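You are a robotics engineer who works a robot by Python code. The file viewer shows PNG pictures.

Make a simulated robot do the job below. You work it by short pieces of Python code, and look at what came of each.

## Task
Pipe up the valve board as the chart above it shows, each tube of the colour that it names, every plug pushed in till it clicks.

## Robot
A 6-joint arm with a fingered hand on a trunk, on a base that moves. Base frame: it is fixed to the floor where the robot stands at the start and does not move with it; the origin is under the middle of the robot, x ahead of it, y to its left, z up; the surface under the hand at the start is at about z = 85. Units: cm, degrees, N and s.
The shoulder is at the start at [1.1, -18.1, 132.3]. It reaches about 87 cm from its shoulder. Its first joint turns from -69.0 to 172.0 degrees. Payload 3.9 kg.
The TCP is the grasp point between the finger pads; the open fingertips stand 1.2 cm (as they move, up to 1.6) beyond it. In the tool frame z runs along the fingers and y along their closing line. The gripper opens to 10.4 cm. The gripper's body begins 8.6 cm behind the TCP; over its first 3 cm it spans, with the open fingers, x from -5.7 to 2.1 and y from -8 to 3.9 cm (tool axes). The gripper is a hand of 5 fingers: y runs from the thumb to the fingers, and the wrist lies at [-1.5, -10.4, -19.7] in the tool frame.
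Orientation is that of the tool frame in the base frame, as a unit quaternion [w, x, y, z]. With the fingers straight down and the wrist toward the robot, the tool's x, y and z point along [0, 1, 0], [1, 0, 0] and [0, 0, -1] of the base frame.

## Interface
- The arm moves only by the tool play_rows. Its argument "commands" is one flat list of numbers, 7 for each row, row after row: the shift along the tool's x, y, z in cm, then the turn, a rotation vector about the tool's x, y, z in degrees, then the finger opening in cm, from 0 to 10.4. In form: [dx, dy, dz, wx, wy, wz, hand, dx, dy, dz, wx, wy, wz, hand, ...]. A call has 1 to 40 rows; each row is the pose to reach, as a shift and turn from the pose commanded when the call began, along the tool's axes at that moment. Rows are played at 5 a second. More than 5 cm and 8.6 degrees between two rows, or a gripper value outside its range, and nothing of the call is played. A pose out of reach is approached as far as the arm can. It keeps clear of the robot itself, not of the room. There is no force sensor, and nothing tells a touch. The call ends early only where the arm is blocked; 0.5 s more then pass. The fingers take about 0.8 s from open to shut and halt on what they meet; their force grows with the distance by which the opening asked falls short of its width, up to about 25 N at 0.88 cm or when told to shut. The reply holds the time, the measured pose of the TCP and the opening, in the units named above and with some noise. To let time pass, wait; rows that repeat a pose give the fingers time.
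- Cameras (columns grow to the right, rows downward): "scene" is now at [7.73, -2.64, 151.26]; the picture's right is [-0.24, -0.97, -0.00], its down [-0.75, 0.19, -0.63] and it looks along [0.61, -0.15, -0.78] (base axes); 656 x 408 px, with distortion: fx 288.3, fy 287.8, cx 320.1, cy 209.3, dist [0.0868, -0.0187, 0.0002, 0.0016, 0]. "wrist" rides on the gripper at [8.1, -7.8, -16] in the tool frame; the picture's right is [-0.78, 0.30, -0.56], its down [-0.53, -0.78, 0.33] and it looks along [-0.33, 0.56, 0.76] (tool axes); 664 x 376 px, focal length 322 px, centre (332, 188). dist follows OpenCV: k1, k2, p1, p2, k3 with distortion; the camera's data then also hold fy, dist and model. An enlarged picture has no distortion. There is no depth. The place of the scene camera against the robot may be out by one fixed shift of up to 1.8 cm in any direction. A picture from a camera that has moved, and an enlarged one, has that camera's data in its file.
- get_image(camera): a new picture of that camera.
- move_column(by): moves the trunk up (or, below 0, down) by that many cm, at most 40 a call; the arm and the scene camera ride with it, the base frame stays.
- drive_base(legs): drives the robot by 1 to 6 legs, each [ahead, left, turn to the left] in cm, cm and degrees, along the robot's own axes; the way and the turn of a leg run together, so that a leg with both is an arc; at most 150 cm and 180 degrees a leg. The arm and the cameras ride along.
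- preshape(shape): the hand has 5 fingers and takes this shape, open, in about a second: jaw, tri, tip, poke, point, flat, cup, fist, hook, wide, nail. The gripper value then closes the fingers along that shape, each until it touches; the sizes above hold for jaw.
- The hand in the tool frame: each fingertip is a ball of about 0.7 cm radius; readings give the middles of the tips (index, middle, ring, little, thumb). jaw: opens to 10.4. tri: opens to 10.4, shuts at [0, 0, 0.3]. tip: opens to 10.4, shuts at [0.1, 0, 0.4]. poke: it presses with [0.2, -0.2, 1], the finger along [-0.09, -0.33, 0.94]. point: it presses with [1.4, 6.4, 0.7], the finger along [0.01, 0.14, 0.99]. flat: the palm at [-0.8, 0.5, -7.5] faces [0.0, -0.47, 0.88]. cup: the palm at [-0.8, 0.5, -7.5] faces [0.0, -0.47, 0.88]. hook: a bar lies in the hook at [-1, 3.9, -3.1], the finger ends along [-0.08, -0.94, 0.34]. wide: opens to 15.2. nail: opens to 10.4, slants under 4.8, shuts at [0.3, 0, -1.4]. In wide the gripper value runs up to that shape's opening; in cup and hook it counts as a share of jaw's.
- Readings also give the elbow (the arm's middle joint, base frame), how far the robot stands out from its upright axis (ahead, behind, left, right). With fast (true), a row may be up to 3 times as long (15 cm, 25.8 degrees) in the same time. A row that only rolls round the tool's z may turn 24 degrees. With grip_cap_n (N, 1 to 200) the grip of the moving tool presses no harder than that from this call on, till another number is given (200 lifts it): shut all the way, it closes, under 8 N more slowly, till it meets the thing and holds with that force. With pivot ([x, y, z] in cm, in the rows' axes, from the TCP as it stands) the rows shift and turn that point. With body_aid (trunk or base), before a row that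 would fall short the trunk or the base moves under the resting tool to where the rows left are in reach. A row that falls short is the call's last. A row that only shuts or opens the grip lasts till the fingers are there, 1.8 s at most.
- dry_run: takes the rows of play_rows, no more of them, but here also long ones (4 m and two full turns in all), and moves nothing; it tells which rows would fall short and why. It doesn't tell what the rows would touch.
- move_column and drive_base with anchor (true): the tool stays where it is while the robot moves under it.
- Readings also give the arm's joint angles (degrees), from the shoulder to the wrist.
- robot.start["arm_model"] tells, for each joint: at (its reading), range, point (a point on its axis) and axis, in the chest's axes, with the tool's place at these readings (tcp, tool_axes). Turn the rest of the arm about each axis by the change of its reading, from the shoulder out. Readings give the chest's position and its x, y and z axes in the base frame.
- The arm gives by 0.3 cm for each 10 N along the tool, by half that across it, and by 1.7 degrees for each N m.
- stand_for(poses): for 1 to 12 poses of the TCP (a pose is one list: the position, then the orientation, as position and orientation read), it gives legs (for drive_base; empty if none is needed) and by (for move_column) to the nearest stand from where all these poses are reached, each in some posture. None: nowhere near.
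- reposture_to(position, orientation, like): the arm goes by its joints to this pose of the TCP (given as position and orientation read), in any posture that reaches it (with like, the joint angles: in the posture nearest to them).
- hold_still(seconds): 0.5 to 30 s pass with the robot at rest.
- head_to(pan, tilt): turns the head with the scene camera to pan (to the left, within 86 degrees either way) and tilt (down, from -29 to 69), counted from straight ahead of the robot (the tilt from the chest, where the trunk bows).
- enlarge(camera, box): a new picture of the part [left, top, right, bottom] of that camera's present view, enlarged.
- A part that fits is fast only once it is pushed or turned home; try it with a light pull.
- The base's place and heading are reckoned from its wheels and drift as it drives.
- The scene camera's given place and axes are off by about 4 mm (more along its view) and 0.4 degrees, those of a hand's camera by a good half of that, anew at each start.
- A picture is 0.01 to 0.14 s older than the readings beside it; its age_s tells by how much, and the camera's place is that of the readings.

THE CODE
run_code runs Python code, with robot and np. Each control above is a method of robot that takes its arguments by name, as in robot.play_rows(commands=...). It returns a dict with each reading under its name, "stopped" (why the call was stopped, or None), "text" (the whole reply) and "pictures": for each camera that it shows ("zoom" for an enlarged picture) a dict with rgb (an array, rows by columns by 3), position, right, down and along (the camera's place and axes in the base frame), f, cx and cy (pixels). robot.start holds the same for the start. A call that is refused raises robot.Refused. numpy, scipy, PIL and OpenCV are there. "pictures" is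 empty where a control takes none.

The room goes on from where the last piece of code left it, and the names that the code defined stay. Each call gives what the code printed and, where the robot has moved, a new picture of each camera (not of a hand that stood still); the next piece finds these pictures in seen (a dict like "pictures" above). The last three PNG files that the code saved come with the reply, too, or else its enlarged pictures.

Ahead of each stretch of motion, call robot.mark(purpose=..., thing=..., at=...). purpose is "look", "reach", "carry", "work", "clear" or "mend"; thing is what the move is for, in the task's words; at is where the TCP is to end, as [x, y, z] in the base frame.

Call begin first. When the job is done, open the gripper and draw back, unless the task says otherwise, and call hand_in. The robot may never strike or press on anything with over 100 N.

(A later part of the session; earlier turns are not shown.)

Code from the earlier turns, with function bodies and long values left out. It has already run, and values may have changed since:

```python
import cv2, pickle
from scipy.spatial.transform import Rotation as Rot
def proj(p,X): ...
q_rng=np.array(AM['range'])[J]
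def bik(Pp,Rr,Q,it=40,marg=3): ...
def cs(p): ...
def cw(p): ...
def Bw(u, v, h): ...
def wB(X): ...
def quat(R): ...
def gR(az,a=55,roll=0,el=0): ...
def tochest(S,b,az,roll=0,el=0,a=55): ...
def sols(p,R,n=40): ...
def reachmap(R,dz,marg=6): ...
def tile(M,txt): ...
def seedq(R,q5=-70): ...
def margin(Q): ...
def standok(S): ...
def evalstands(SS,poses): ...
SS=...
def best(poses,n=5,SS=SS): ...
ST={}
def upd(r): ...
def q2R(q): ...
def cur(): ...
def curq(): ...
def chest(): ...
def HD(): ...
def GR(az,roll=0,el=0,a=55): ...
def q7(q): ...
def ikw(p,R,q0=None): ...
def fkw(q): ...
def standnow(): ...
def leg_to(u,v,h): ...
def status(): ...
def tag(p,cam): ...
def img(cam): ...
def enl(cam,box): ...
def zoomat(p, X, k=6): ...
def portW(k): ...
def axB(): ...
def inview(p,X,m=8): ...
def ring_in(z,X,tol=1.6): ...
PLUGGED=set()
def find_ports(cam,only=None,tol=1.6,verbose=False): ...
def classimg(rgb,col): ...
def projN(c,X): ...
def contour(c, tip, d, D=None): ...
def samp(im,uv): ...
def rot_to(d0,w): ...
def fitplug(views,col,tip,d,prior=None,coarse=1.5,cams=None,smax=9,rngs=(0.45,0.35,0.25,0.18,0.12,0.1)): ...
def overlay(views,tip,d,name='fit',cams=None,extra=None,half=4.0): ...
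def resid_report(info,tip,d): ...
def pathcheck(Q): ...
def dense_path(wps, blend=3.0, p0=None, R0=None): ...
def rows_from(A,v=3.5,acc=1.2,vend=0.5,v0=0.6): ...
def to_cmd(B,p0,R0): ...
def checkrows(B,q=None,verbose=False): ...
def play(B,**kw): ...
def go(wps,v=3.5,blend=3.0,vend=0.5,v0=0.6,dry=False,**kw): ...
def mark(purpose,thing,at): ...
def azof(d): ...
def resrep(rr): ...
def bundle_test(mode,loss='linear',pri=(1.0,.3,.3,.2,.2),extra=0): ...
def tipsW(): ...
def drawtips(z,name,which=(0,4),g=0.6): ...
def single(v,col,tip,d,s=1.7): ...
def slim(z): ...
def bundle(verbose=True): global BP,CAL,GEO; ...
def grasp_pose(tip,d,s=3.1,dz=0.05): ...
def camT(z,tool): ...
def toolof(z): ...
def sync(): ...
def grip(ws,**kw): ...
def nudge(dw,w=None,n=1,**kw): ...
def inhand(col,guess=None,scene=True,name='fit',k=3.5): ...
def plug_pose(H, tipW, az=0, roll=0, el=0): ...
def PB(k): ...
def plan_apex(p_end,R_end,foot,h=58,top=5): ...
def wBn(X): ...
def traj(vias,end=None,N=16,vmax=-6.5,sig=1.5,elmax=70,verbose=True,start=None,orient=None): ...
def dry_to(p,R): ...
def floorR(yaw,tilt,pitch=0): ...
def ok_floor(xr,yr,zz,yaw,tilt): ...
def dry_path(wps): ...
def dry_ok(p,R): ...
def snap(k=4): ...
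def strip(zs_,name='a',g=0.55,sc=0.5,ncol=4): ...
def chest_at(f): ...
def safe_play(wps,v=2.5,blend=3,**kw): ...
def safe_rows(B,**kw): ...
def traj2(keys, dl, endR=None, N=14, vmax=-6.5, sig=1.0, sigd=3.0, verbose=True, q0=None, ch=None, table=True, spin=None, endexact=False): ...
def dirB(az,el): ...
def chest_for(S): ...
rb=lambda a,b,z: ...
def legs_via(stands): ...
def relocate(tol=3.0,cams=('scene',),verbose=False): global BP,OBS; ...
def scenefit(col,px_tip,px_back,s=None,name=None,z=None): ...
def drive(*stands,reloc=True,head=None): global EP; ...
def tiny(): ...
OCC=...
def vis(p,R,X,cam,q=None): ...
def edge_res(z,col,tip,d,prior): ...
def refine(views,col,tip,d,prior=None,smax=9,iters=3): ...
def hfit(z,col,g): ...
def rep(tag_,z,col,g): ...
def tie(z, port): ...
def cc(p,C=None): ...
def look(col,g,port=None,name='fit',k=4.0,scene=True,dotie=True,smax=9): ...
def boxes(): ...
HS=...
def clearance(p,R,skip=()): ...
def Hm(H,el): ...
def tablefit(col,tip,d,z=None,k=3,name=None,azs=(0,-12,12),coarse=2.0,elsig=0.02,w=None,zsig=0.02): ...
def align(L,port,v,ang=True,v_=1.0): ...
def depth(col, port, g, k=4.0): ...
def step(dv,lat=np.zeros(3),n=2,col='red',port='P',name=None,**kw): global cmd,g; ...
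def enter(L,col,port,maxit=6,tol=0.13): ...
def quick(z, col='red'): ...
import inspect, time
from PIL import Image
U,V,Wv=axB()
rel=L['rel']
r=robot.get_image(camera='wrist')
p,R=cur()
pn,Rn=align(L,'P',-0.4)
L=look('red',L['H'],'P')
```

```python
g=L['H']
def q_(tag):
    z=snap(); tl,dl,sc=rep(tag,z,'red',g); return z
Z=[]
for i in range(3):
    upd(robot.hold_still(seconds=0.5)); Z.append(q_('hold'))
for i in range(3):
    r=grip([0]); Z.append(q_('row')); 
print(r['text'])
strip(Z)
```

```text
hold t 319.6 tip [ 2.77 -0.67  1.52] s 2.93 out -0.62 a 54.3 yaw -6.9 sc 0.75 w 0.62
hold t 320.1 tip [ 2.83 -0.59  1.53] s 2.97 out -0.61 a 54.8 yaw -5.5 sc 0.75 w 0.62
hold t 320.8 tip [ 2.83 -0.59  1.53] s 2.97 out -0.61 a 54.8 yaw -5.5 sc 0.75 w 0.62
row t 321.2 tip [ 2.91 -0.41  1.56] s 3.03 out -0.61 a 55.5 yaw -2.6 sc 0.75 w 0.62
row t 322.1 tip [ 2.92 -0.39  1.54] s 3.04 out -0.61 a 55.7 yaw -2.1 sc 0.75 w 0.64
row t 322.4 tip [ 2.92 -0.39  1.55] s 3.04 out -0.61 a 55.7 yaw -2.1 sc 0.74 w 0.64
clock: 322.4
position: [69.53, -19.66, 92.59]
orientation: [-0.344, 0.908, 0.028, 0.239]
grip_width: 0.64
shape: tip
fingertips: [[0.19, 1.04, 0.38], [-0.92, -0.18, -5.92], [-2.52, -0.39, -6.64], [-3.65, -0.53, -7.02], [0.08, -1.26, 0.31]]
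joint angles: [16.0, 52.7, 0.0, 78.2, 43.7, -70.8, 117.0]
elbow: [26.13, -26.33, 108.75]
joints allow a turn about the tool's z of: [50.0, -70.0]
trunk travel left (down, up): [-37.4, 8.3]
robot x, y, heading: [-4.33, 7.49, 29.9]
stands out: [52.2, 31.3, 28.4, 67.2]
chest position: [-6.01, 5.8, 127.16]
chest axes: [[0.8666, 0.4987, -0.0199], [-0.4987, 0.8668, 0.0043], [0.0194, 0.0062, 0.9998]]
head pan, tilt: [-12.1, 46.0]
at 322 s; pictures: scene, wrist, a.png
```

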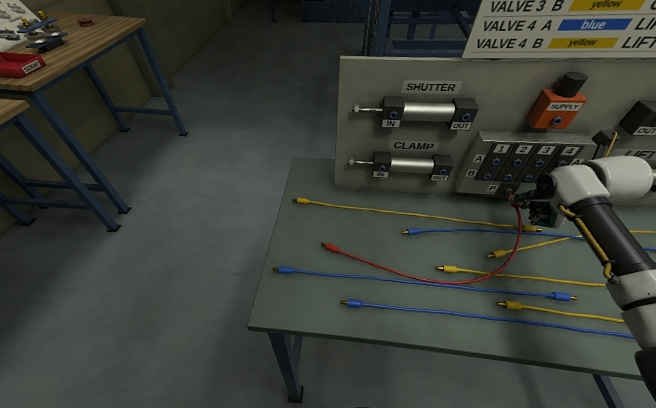

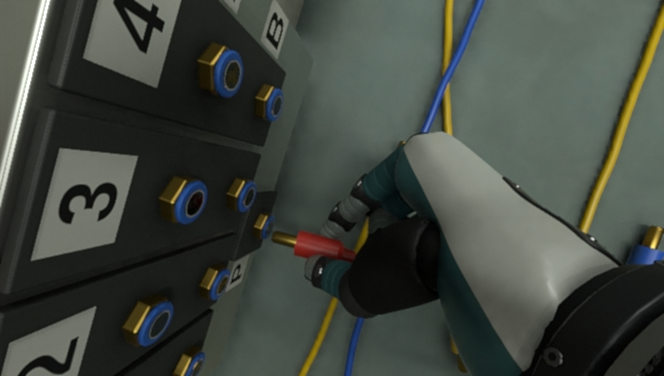

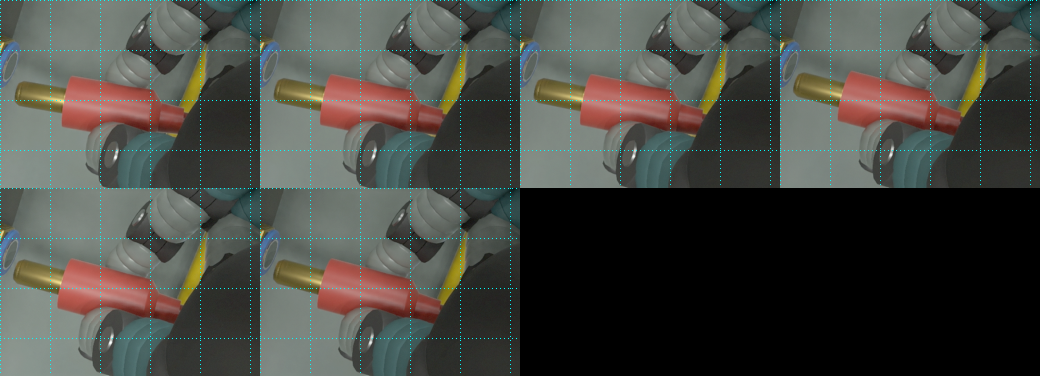

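```python
L=look('red',L['H'],'P',name=None)
rel=L['rel']
nudge(-rel[0]*U-rel[2]*Wv+(-0.28-rel[1])*V,n=2)
L=look('red',L['H'],'P'); status()
```

```text
t 322.4 tool tip [ 2.8  -0.06  1.94] s 3.15 out -0.1 a 57.9 yaw -3.7 pts [61, 29] | rel port [-0.35 -0.54  0.26] az 4.9 el 4.5 ties [([-0.08, 0.15], 1), ([-0.06, -0.04], 3)]
t 323.1 tool tip [ 2.83 -0.09  1.95] s 3.18 out -0.07 a 58.5 yaw -3.4 pts [65, 32] | rel port [ 0.   -0.31  0.09] az 4.3 el 4.8 ties [([-0.04, 0.1], 2), ([-0.07, -0.04], 3)]
t 323.1 tcp B [ 0.28 -3.74  7.24] q [ 17.   52.2  76.7  43.5 -70.5 115.8] w 0.64 stand [-41.82 -70.48  17.83 127.16]
at 323 s; pictures: scene, wrist, fit.png
```

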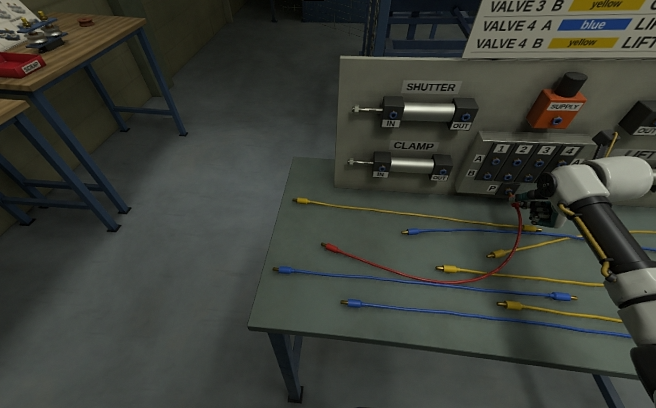

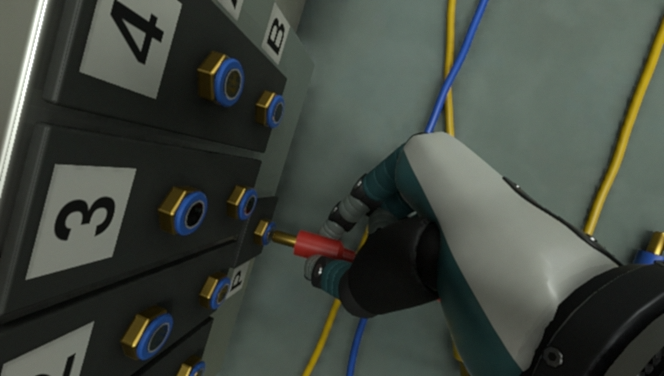

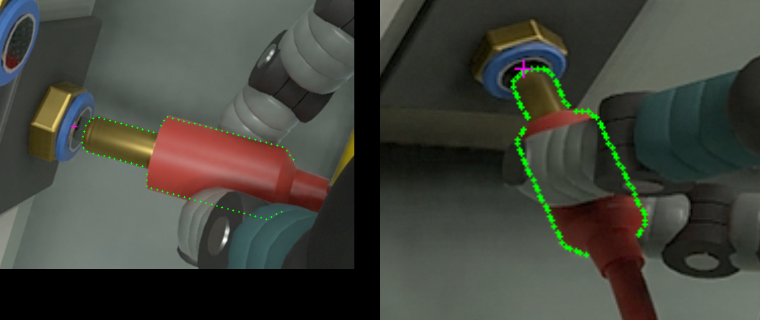

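```python
p,R=cur(); mark('work','red tube plug into port P',p+1.6*V)
rel=L['rel']
d1=-rel[2]*Wv+0.25*V; d2=d1+0.5*V
r=upd(robot.play_rows(commands=[float(x) for d in (d1,d2) for x in [*(R.T@d),0,0,0,0]]))
L=look('red',L['H'],'P',dotie=False); status()
```

```text
t 324.2 tool tip [ 2.81 -0.19  1.92] s 3.15 out -0.04 a 59.4 yaw -3.4 pts [57, 24] | rel port [-0.01  0.34 -0.09] az 3.6 el 5.3 ties []
t 324.2 tcp B [ 0.33 -3.05  6.99] q [ 19.6  50.6  74.2  42.1 -71.  114. ] w 0.64 stand [-41.82 -70.48  17.83 127.16]
at 324 s; pictures: scene, wrist, fit.png
```

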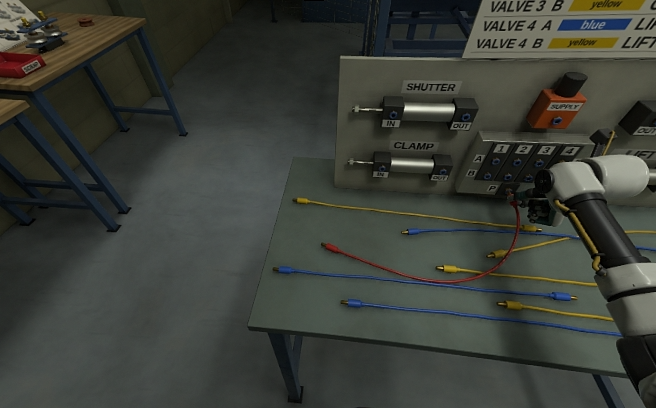

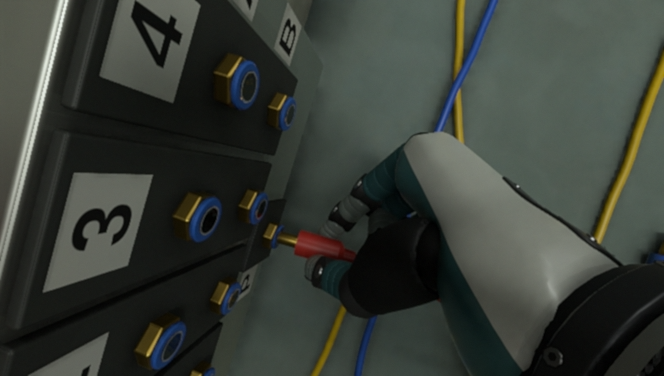

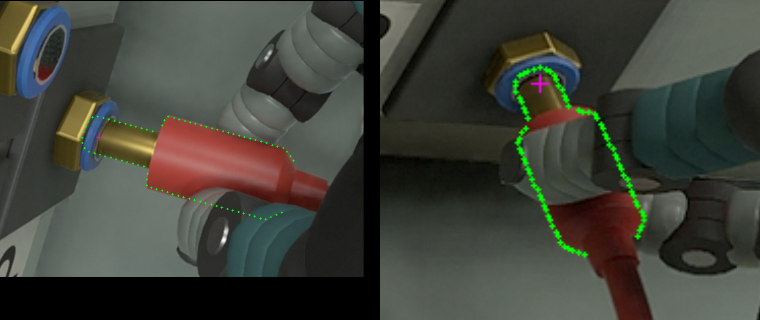

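```python
def pinchoff(L,port,s=3.1):
    X=L['tip']-s*L['d']-portW(port); return np.array([X@U,X[2]])
o=pinchoff(L,'P'); print(o)
nudge(-o[0]*U-o[1]*Wv+0.55*V,n=2)
L=look('red',L['H'],'P',dotie=False); status(); print(pinchoff(L,'P'))
```

```text
[ 0.18 -0.38]
t 325.0 tool tip [ 2.93 -0.16  1.79] s 3.2 out -0.06 a 62.1 yaw -2.9 pts [48, 12] | rel port [0.1  0.79 0.34] az 1.7 el 7.0 ties []
t 325.0 tcp B [ 0.32 -2.63  7.32] q [ 21.6  49.8  72.9  41.1 -72.  113. ] w 0.64 stand [-41.82 -70.48  17.83 127.15]
[ 0.19 -0.04]
at 325 s; pictures: scene, wrist, fit.png
```

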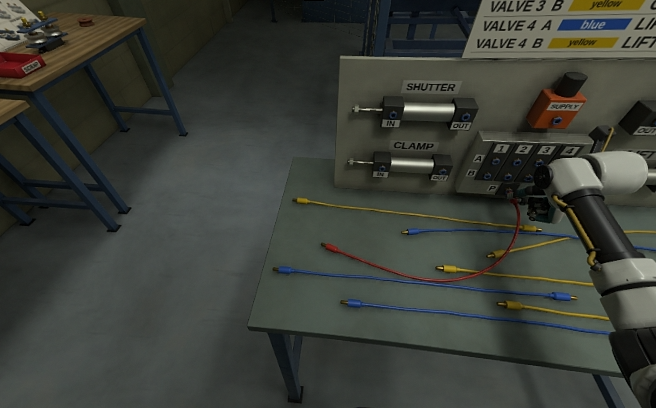

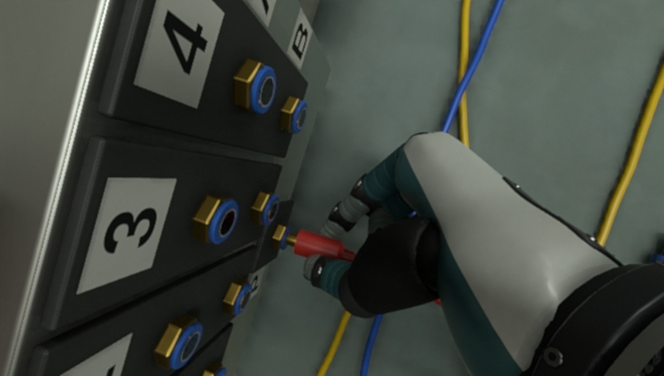

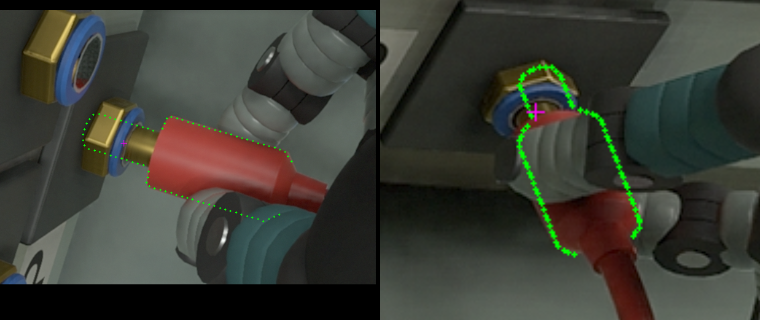

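```python
g=L['H']; Z=[]
p0_,R0_=cur(); cmd=0
def pstep(dv,lat=np.zeros(3),n=1,col='red',port='P',**kw):
    global cmd
    if dv!=0 or np.any(lat): nudge(dv*V+lat,n=n,**kw)
    cmd+=dv
    v,z,t_,d_=depth(col,port,g); p,R=cur(); Z.append(z)
    print('t',ST['clock'],'depth v',round(v,2),'hand moved',round((p-p0_)@V,2),'give',round(cmd-(p-p0_)@V,2),'lat',np.round([(p-p0_)@U,(p-p0_)[2]],2),'turn',np.degrees(Rot.from_matrix(R@R0_.T).as_rotvec()).round(1),'az',round(azof(d_),1),'el',round(np.degrees(np.arcsin(d_[2])),1),'tool tip',R.T@(t_-p))
    return v
pstep(0)
pstep(0.35,lat=-0.15*U)
pstep(0.3)
strip(Z,sc=0.7,ncol=3)
```

```text
t 325.0 depth v 0.72 hand moved 0.0 give 0.0 lat [0. 0.] turn [0. 0. 0.] az 4.0 el -3.1 tool tip [ 2.7  -0.02  2.01]
t 325.5 depth v 0.93 hand moved 0.19 give 0.16 lat [-0.17  0.04] turn [-0.  -0.  -0.1] az 1.4 el -1.4 tool tip [2.74 0.09 1.97]
t 326.0 depth v 1.05 hand moved 0.38 give 0.27 lat [-0.09  0.02] turn [-0.1  0.1 -0. ] az 3.0 el -1.9 tool tip [ 2.67 -0.    1.96]
at 326 s; pictures: scene, wrist, a.png
```

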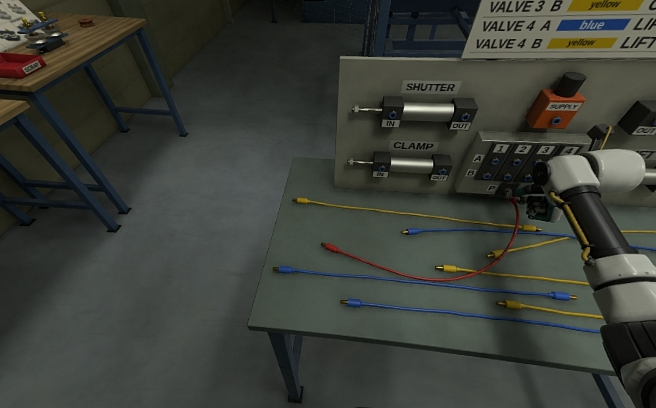

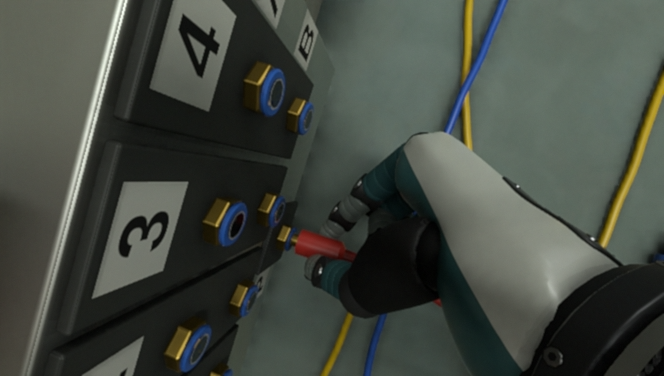

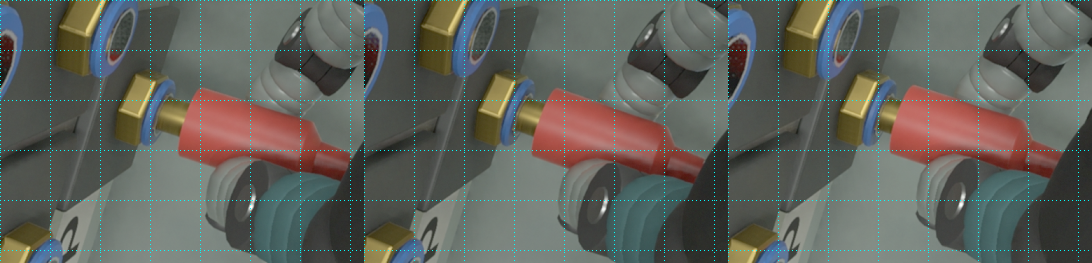

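```python
Z=[]
pstep(0.3)
pstep(0.3)
strip(Z,sc=0.9,ncol=3)
```

```text
t 326.5 depth v 1.15 hand moved 0.47 give 0.48 lat [-0.16  0.08] turn [-0.1  0.3 -0. ] az 1.8 el 0.3 tool tip [2.66 0.06 1.99]
t 326.9 depth v 1.47 hand moved 0.82 give 0.43 lat [-0.18 -0.02] turn [-0.1  0.3  0.1] az 1.5 el -0.6 tool tip [2.69 0.04 1.88]
at 327 s; pictures: scene, wrist, a.png
```

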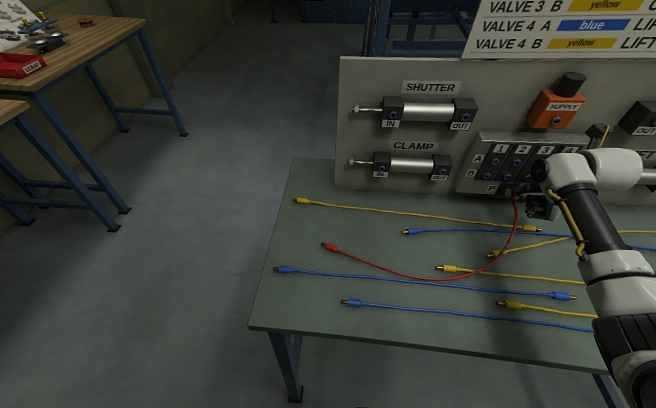

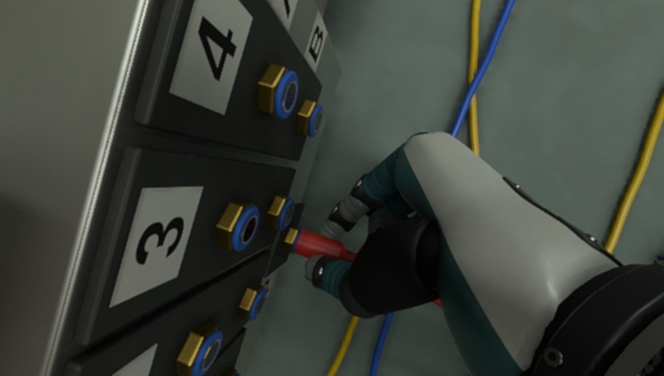

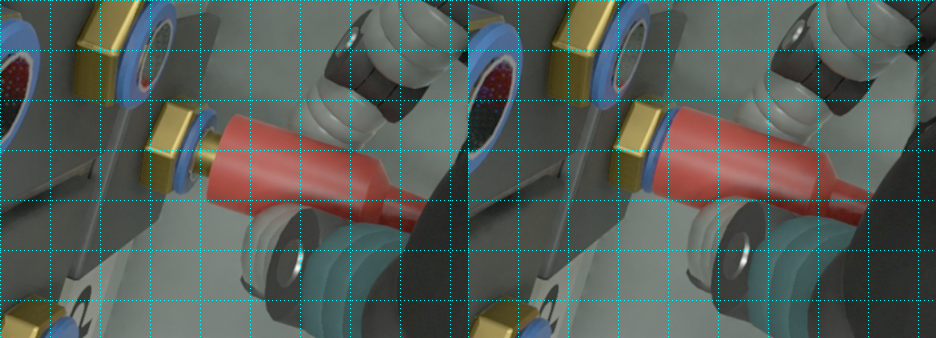

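```python
Z=[]
pstep(-0.72,n=2)
strip(Z,sc=0.9,ncol=3)
```

```text
t 327.7 depth v 1.34 hand moved 0.56 give -0.03 lat [-0.26 -0.08] turn [-0.1  0.  -0.1] az 0.1 el -1.4 tool tip [2.86 0.11 1.87]
at 328 s; pictures: scene, wrist, a.png
```

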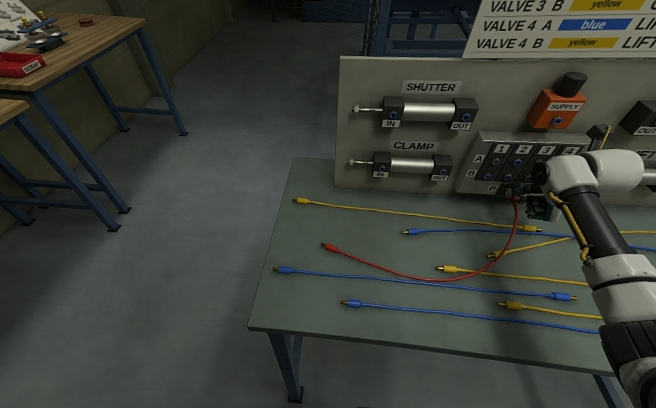

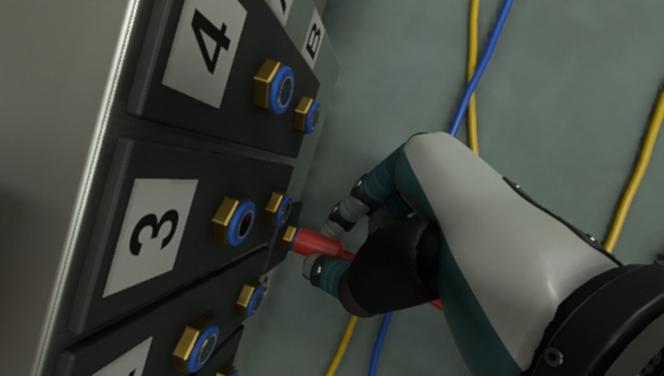

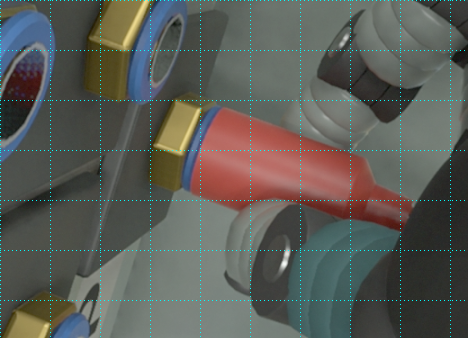

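```python
pstep(-0.33,n=1)
strip(Z,sc=0.9,ncol=3)
```

```text
t 328.3 depth v 1.4 hand moved 0.55 give -0.35 lat [-0.19 -0.1 ] turn [ 0.1 -0.3  0.1] az 0.4 el -2.2 tool tip [2.91 0.12 1.9 ]
at 328 s; pictures: scene, wrist, a.png
```

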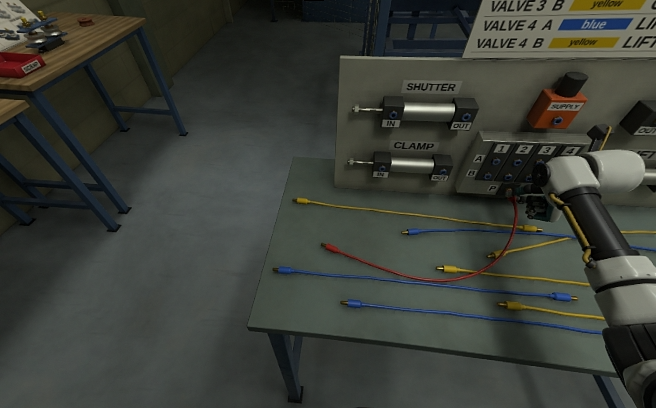

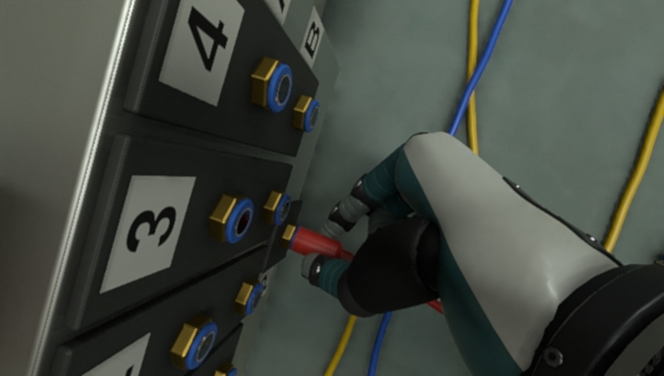

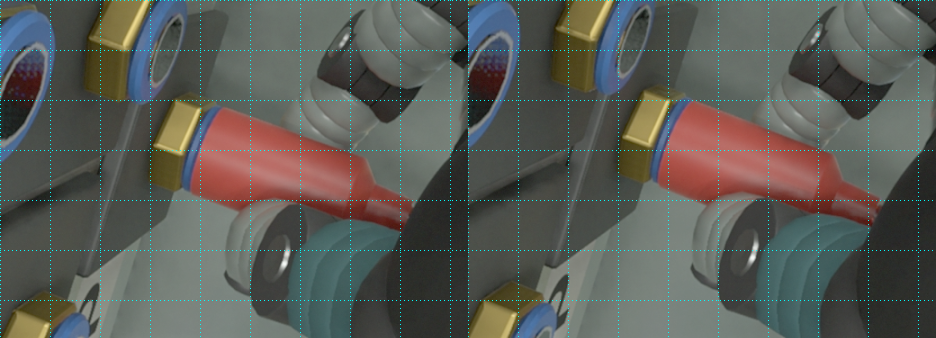

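```python
PLUGGED.add('P')
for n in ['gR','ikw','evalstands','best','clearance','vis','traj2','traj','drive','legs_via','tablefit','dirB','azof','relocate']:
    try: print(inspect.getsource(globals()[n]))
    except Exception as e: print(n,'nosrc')
print(q_rng)
```

```text
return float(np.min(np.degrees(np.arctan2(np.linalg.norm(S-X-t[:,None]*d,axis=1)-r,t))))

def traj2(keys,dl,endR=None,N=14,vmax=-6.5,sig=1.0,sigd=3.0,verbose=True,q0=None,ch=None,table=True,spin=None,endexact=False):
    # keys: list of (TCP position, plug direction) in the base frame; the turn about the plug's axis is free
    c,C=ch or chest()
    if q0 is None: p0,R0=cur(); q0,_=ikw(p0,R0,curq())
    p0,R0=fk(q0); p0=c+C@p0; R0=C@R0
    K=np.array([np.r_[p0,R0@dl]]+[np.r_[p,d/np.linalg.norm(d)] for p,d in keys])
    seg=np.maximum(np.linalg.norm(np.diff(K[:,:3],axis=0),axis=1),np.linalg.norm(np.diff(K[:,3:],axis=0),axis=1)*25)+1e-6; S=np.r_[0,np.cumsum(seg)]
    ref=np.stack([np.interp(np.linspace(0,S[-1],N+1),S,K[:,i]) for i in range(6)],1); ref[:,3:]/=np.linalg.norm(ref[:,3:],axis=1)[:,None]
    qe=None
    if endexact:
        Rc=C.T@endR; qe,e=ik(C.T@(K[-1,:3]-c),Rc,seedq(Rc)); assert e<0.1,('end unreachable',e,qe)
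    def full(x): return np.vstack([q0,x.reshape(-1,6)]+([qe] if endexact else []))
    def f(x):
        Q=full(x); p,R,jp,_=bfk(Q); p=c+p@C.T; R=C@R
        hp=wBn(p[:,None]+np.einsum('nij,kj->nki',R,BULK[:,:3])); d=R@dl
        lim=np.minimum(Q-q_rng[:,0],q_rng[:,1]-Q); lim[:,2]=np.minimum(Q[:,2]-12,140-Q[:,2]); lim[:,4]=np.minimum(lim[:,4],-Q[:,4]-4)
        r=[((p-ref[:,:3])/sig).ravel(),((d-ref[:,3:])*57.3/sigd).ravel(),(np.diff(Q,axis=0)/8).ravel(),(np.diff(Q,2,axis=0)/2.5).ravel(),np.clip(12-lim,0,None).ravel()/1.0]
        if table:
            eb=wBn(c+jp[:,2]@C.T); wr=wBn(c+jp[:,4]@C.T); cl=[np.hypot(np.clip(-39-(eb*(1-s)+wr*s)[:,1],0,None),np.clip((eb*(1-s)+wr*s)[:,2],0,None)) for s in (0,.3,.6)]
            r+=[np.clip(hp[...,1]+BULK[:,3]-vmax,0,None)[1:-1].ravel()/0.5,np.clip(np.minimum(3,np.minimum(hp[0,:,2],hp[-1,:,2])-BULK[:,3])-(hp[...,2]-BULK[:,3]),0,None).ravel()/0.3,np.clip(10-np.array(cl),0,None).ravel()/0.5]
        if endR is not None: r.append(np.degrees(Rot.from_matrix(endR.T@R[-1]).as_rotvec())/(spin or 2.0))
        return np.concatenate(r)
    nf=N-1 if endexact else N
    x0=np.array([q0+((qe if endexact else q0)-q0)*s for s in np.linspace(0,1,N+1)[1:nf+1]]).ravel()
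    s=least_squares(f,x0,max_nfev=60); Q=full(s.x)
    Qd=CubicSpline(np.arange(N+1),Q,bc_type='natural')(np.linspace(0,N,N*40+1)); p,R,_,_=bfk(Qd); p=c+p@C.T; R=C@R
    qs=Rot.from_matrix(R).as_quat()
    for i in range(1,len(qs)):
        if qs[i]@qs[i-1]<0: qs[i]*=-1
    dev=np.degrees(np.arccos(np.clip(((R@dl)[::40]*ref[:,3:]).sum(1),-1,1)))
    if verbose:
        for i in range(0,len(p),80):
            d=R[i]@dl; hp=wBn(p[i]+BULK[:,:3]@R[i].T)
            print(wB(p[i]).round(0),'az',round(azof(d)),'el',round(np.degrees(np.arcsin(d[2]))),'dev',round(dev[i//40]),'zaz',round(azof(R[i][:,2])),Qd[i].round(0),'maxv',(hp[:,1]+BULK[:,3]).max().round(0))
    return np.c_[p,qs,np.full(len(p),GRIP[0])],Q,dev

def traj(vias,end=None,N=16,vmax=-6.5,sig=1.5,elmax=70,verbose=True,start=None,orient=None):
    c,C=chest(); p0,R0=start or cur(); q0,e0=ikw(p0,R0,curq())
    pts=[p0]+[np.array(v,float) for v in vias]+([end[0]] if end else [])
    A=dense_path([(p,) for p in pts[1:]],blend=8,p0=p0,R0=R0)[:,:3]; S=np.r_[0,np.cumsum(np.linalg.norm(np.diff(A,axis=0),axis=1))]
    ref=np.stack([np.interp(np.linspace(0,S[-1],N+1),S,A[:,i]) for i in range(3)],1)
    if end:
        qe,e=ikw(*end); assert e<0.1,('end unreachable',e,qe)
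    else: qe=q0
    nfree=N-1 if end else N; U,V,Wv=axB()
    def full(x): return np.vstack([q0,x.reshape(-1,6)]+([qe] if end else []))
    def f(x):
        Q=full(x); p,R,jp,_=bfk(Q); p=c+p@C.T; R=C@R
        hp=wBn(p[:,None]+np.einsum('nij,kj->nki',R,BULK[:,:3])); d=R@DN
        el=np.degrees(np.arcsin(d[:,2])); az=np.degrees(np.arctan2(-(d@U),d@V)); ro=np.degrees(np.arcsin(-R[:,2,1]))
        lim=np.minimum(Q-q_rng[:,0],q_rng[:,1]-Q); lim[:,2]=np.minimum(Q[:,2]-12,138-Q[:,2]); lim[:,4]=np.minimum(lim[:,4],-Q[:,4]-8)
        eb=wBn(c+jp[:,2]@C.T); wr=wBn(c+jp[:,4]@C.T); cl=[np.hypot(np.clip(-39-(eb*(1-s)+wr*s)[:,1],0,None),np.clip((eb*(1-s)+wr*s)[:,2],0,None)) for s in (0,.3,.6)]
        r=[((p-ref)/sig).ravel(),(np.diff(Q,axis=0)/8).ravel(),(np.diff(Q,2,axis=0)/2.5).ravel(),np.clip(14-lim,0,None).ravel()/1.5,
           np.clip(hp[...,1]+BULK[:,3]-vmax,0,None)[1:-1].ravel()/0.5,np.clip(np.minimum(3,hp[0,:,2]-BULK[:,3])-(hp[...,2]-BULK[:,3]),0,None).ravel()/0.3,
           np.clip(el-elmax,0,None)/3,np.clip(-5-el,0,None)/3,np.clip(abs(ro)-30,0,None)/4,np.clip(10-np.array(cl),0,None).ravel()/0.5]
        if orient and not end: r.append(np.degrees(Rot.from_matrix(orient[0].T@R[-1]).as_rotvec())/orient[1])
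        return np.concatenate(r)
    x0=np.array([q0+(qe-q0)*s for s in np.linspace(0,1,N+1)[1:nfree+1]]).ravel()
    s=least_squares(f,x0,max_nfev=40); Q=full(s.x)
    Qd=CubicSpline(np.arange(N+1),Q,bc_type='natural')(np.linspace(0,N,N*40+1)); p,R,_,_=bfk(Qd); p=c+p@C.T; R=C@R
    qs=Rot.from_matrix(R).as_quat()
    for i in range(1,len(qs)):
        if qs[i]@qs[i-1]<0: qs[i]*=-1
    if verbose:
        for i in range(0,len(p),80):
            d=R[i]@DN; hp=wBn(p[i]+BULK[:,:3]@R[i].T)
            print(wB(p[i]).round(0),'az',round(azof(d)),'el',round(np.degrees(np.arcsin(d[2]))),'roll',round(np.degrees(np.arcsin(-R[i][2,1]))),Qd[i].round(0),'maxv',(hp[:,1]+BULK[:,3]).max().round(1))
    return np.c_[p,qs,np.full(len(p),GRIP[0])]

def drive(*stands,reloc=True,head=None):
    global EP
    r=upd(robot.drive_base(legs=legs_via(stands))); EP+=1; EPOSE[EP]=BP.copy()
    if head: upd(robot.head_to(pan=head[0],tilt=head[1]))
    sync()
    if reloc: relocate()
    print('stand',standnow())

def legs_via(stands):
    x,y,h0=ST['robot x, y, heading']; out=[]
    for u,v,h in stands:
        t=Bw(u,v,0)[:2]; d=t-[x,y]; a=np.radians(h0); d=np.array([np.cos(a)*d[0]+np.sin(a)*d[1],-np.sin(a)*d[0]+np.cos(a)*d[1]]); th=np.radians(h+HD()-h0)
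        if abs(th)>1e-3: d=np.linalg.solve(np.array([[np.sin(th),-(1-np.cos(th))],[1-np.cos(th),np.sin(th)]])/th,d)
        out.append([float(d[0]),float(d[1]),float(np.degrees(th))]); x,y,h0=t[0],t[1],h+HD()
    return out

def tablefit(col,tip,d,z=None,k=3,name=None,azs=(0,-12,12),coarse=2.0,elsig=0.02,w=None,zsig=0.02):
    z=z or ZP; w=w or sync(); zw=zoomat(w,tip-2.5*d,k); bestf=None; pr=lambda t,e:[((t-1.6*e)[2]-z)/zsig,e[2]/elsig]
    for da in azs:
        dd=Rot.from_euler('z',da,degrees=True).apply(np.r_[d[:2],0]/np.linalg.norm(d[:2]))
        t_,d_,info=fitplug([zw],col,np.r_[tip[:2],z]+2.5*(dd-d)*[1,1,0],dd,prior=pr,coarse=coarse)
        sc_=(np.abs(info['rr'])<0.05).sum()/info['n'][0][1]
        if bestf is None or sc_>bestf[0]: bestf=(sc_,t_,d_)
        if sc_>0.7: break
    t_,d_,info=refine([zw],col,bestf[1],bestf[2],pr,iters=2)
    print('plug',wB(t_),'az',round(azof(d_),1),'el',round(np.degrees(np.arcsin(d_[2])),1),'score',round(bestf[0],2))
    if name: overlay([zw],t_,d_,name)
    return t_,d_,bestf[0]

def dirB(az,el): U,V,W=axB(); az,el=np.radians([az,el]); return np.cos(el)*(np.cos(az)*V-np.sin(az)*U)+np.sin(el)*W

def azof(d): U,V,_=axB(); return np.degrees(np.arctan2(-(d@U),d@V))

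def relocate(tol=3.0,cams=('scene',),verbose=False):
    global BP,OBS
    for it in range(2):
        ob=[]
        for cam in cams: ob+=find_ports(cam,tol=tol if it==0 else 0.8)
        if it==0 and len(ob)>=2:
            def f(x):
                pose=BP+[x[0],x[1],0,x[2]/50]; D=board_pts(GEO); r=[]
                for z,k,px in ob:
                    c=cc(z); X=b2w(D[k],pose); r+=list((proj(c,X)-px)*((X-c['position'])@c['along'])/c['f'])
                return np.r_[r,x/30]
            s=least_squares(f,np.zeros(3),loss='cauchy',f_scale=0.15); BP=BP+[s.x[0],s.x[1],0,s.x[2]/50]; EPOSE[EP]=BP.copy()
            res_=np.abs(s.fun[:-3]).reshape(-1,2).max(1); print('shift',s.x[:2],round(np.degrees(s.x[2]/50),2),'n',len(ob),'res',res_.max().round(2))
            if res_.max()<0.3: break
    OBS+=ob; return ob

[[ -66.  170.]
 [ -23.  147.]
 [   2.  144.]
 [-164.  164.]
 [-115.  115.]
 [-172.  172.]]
at 328 s; pictures: none, as the robot has not moved
```

```python
print(np.shape(SS), np.min(SS,0), np.max(SS,0))
print(HS[27:].round(1)); print(OCC.round(1)); print(HS[:27:13].round(1))
```

```text
(1925, 4) [-72 -73   0 111] [  8 -60  48 135]
[[  0.   -1.6   0.2   1. ]
 [  0.   -2.6  -2.5   1.1]
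 [ -0.3  -3.4  -5.5   1.7]
 [ -1.   -3.5  -8.5   2.2]
 [  0.    1.6   0.3   0.8]
 [  0.    3.2  -2.    0.9]
 [  0.5   3.3  -5.    1.1]
 [  0.5   1.5  -8.    2. ]
 [ -1.5  -2.  -11.    3.5]
 [ -1.5  -6.  -14.    4.2]
 [  4.5  -9.  -17.    1.5]
 [ -1.5 -10.4 -19.7   7. ]
 [ -1.    2.2  -3.    0.9]
 [ -2.7   1.8  -3.6   0.9]
 [ -4.3   1.5  -4.6   0.9]
 [ -4.5   1.5  -8.    1.3]]
[[  0.   -1.6   0.2   1. ]
 [  0.   -2.6  -2.5   1.1]
 [ -0.3  -3.4  -5.5   1.7]
 [ -1.   -3.5  -8.5   2.2]
 [  0.    1.6   0.3   0.8]
 [  0.    3.2  -2.    0.9]
 [  0.5   3.3  -5.    1.1]
 [  0.5   1.5  -8.    2. ]
 [ -1.5  -2.  -11.    3.5]
 [ -1.5  -6.  -14.    4.2]
 [  8.6  -8.6 -17.2   2.4]
 [  4.5  -9.  -17.    1.5]
 [ -1.5 -10.4 -19.7   7. ]]
[[ 10.3  -6.9 -15.3   0. ]
 [  8.4  -8.4 -17.    0. ]
 [  6.5  -9.9 -18.7   0. ]]
at 328 s; pictures: none, as the robot has not moved
```

```python
SW=np.array([S for S in [(u,v,h,z) for u in range(-80,81,8) for v in (-60,-66,-73) for h in range(-72,97,12) for z in (111,119,127,135)] if standok(S)],float)
print(len(SW))
def best2(poses,n=3,S_=SW):
    M,QQ=evalstands(S_,poses); m=M.min(0)
    for i in np.argsort(-m)[:n]: print('  ',S_[i],M[:,i].round(0),[np.round(q).astype(int).tolist() for q in QQ[:,i]])
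    return m
for az in (-60,-90):
    for a in (55,70):
        for b in ([40,-18,1],[10,-26,1]):
            print(az,a,b); m=best2([(np.array(b),az,0,0,a)],n=2); print('   n>8:',(m>8).sum())
cam=np.array([8.1,-7.8,-16.])
for a in (-50,-55,-70,55,70):
    d=np.array([np.sin(np.radians(a)),0,np.cos(np.radians(a))])
    out=[]
    for s in (0,1.5,3.1,3.6):
        X=np.array([0,0,0.35])+s*d; dd=cam-X; dd/=np.linalg.norm(dd); t=np.clip((OCC[:10,:3]-X)@dd,0.1,None)
        out.append(round(float(np.min(np.linalg.norm(OCC[:10,:3]-X-t[:,None]*dd,axis=1)-OCC[:10,3])),2))
    print(a,out)
```

```text
2700
-60 55 [40, -18, 1]
   [-24. -60.   0. 127.] [24.] [[29, 29, 51, -24, -89, 148]]
   [-16. -60. -12. 127.] [24.] [[35, 8, 50, -42, -91, 146]]
   n>8: 73
-60 55 [10, -26, 1]
   [ 16. -73.  96. 135.] [22.] [[-42, 67, 100, 89, -93, -100]]
   [-48. -73.   0. 127.] [21.] [[36, 20, 43, -32, -90, 151]]
   n>8: 54
-60 70 [40, -18, 1]
   [ 40. -73.  84. 135.] [26.] [[-39, 72, 89, 91, -89, -127]]
   [ 24. -73.  60. 127.] [21.] [[-38, 86, 101, 90, -94, -133]]
   n>8: 58
-60 70 [10, -26, 1]
   [ 24. -73.  96. 135.] [27.] [[-35, 70, 96, 96, -88, -111]]
   [ 24. -66.  96. 135.] [27.] [[-35, 66, 108, 91, -88, -98]]
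   n>8: 45
-90 55 [40, -18, 1]
   [ 24. -66.  72. 135.] [22.] [[-44, 70, 91, 96, -89, -105]]
   [ 16. -73.  72. 135.] [21.] [[-40, 67, 70, 92, -94, -125]]
   n>8: 34
-90 55 [10, -26, 1]
   [  8. -73.  84. 135.] [26.] [[-39, 69, 91, 102, -89, -96]]
   [ 24. -60.  96. 135.] [25.] [[-29, 58, 103, 98, -90, -69]]
   n>8: 37
-90 70 [40, -18, 1]
   [ 40. -73.  84. 135.] [28.] [[-38, 74, 76, 112, -84, -119]]
   [ 48. -73.  84. 127.] [25.] [[-41, 91, 81, 128, -82, -114]]
   n>8: 29
-90 70 [10, -26, 1]
   [ 24. -66.  84. 127.] [34.] [[-31, 83, 110, 115, -76, -82]]
   [ 32. -66.  96. 135.] [31.] [[-22, 62, 93, 101, -84, -84]]
   n>8: 49
-50 [0.47, 0.1, -0.43, -0.6]
-55 [0.47, 0.11, -0.48, -0.61]
-70 [0.47, 0.04, -0.3, -0.3]
55 [0.47, 1.04, 2.23, 2.62]
70 [0.47, 1.16, 2.46, 2.9]
at 328 s; pictures: none, as the robot has not moved
```

```python
s0=robot.start['pictures']['scene']
Image.fromarray((255*(s0['rgb']/255.)**0.7).astype(np.uint8)).resize((1640,1020),Image.LANCZOS).save('s0.png')
w0=robot.start['pictures']['wrist']
Image.fromarray((255*(w0['rgb']/255.)**0.7).astype(np.uint8)).resize((996,564),Image.LANCZOS).save('w0.png')
print(robot.start['text'][:1500])
```

```text
clock: 0.0
position: [35.28, -26.4, 124.89]
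orientation: [0.0, 0.706, 0.708, 0.001]
grip_width: 10.37
shape: jaw
fingertips: [[0.56, 5.87, 0.28], [-1.1, 5.94, 0.36], [-2.77, 5.85, 0.03], [-4.33, 5.7, -1.88], [-0.04, -5.96, 0.25]]
joint angles: [9.6, 126.5, 0.0, 126.8, -78.5, 46.6, -138.6]
elbow: [0.74, -44.59, 152.5]
trunk travel left (down, up): [-42.5, 3.2]
robot x, y, heading: [0.12, 0.1, 0.2]
stands out: [42.8, 28.4, 28.4, 53.3]
chest position: [-2.88, -0.33, 132.22]
chest axes: [[1.0, 0.0, -0.0033], [0.0, 1.0, 0.0033], [0.0033, -0.0033, 1.0]]
head pan, tilt: [-13.9, 50.7]
at 328 s; pictures: s0.png, w0.png
```

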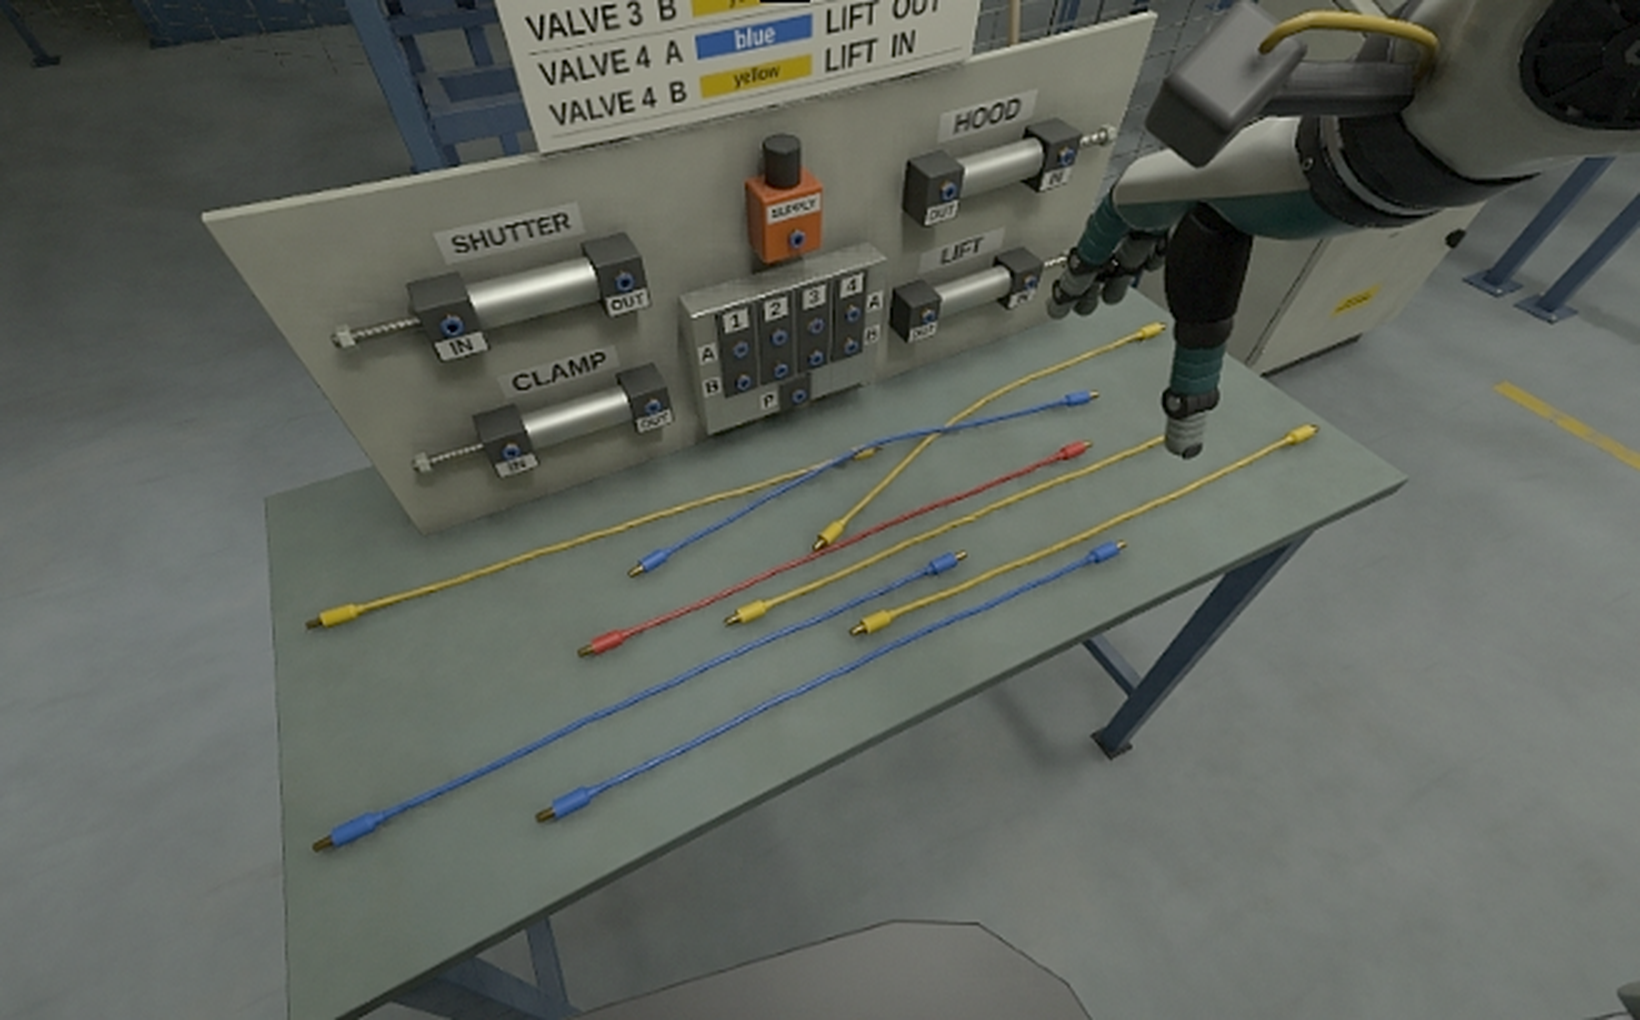

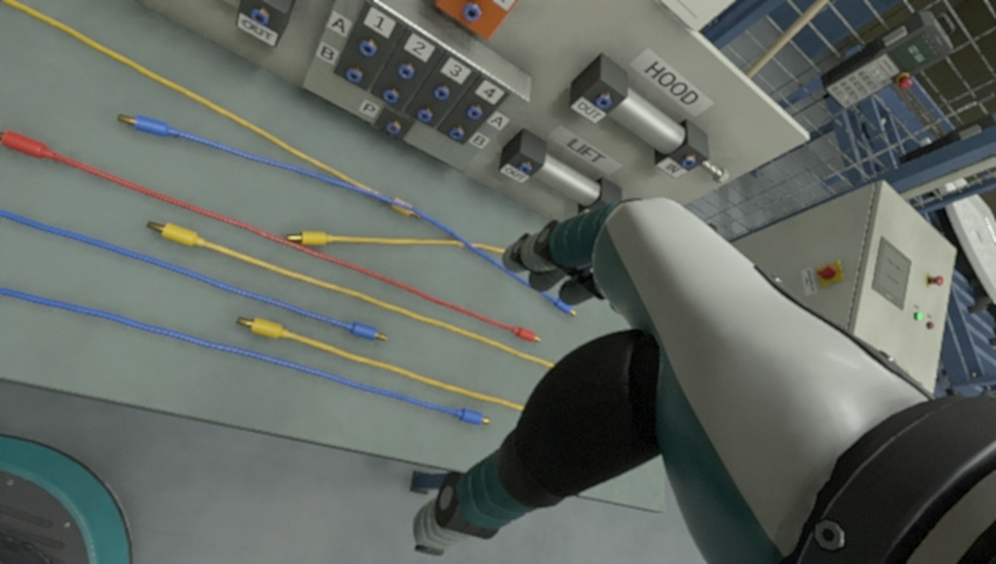

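```python
w=sync(); s=img('scene'); p,R=cur()
zs=zoomat(s,p+2*U-2*V,6); zw=zoomat(w,p+R@np.array([0,2,-3]),2.2)
ims=[]
for z in (zs,zw):
    im=(255*(z['rgb']/255.)**0.6).astype(np.uint8); im=cv2.resize(im,None,fx=1.5,fy=1.5,interpolation=cv2.INTER_CUBIC); c=cc(z)
    for i,h in enumerate(HS[27:]):
        X=p+R@h[:3]; px=proj(c,X)*1.5; r=h[3]*c['f']/((X-c['position'])@c['along'])*1.5
        if h[3]<2.1: cv2.circle(im,(int(px[0]),int(px[1])),int(r),(0,255,0),1); cv2.putText(im,str(i),(int(px[0]),int(px[1])),0,0.5,(255,255,0),1)
    for du in (-4.6,4.6):
        a=proj(c,portW('P')+du*U)*1.5; b=proj(c,portW('P')+du*U-4.5*V)*1.5; cv2.line(im,tuple(a.astype(int)),tuple(b.astype(int)),(255,0,255),2)
    ims.append(im)
Image.fromarray(ims[0]).save('a.png'); Image.fromarray(ims[1]).save('b.png')
```

```text
at 328 s; pictures: a.png, b.png
```

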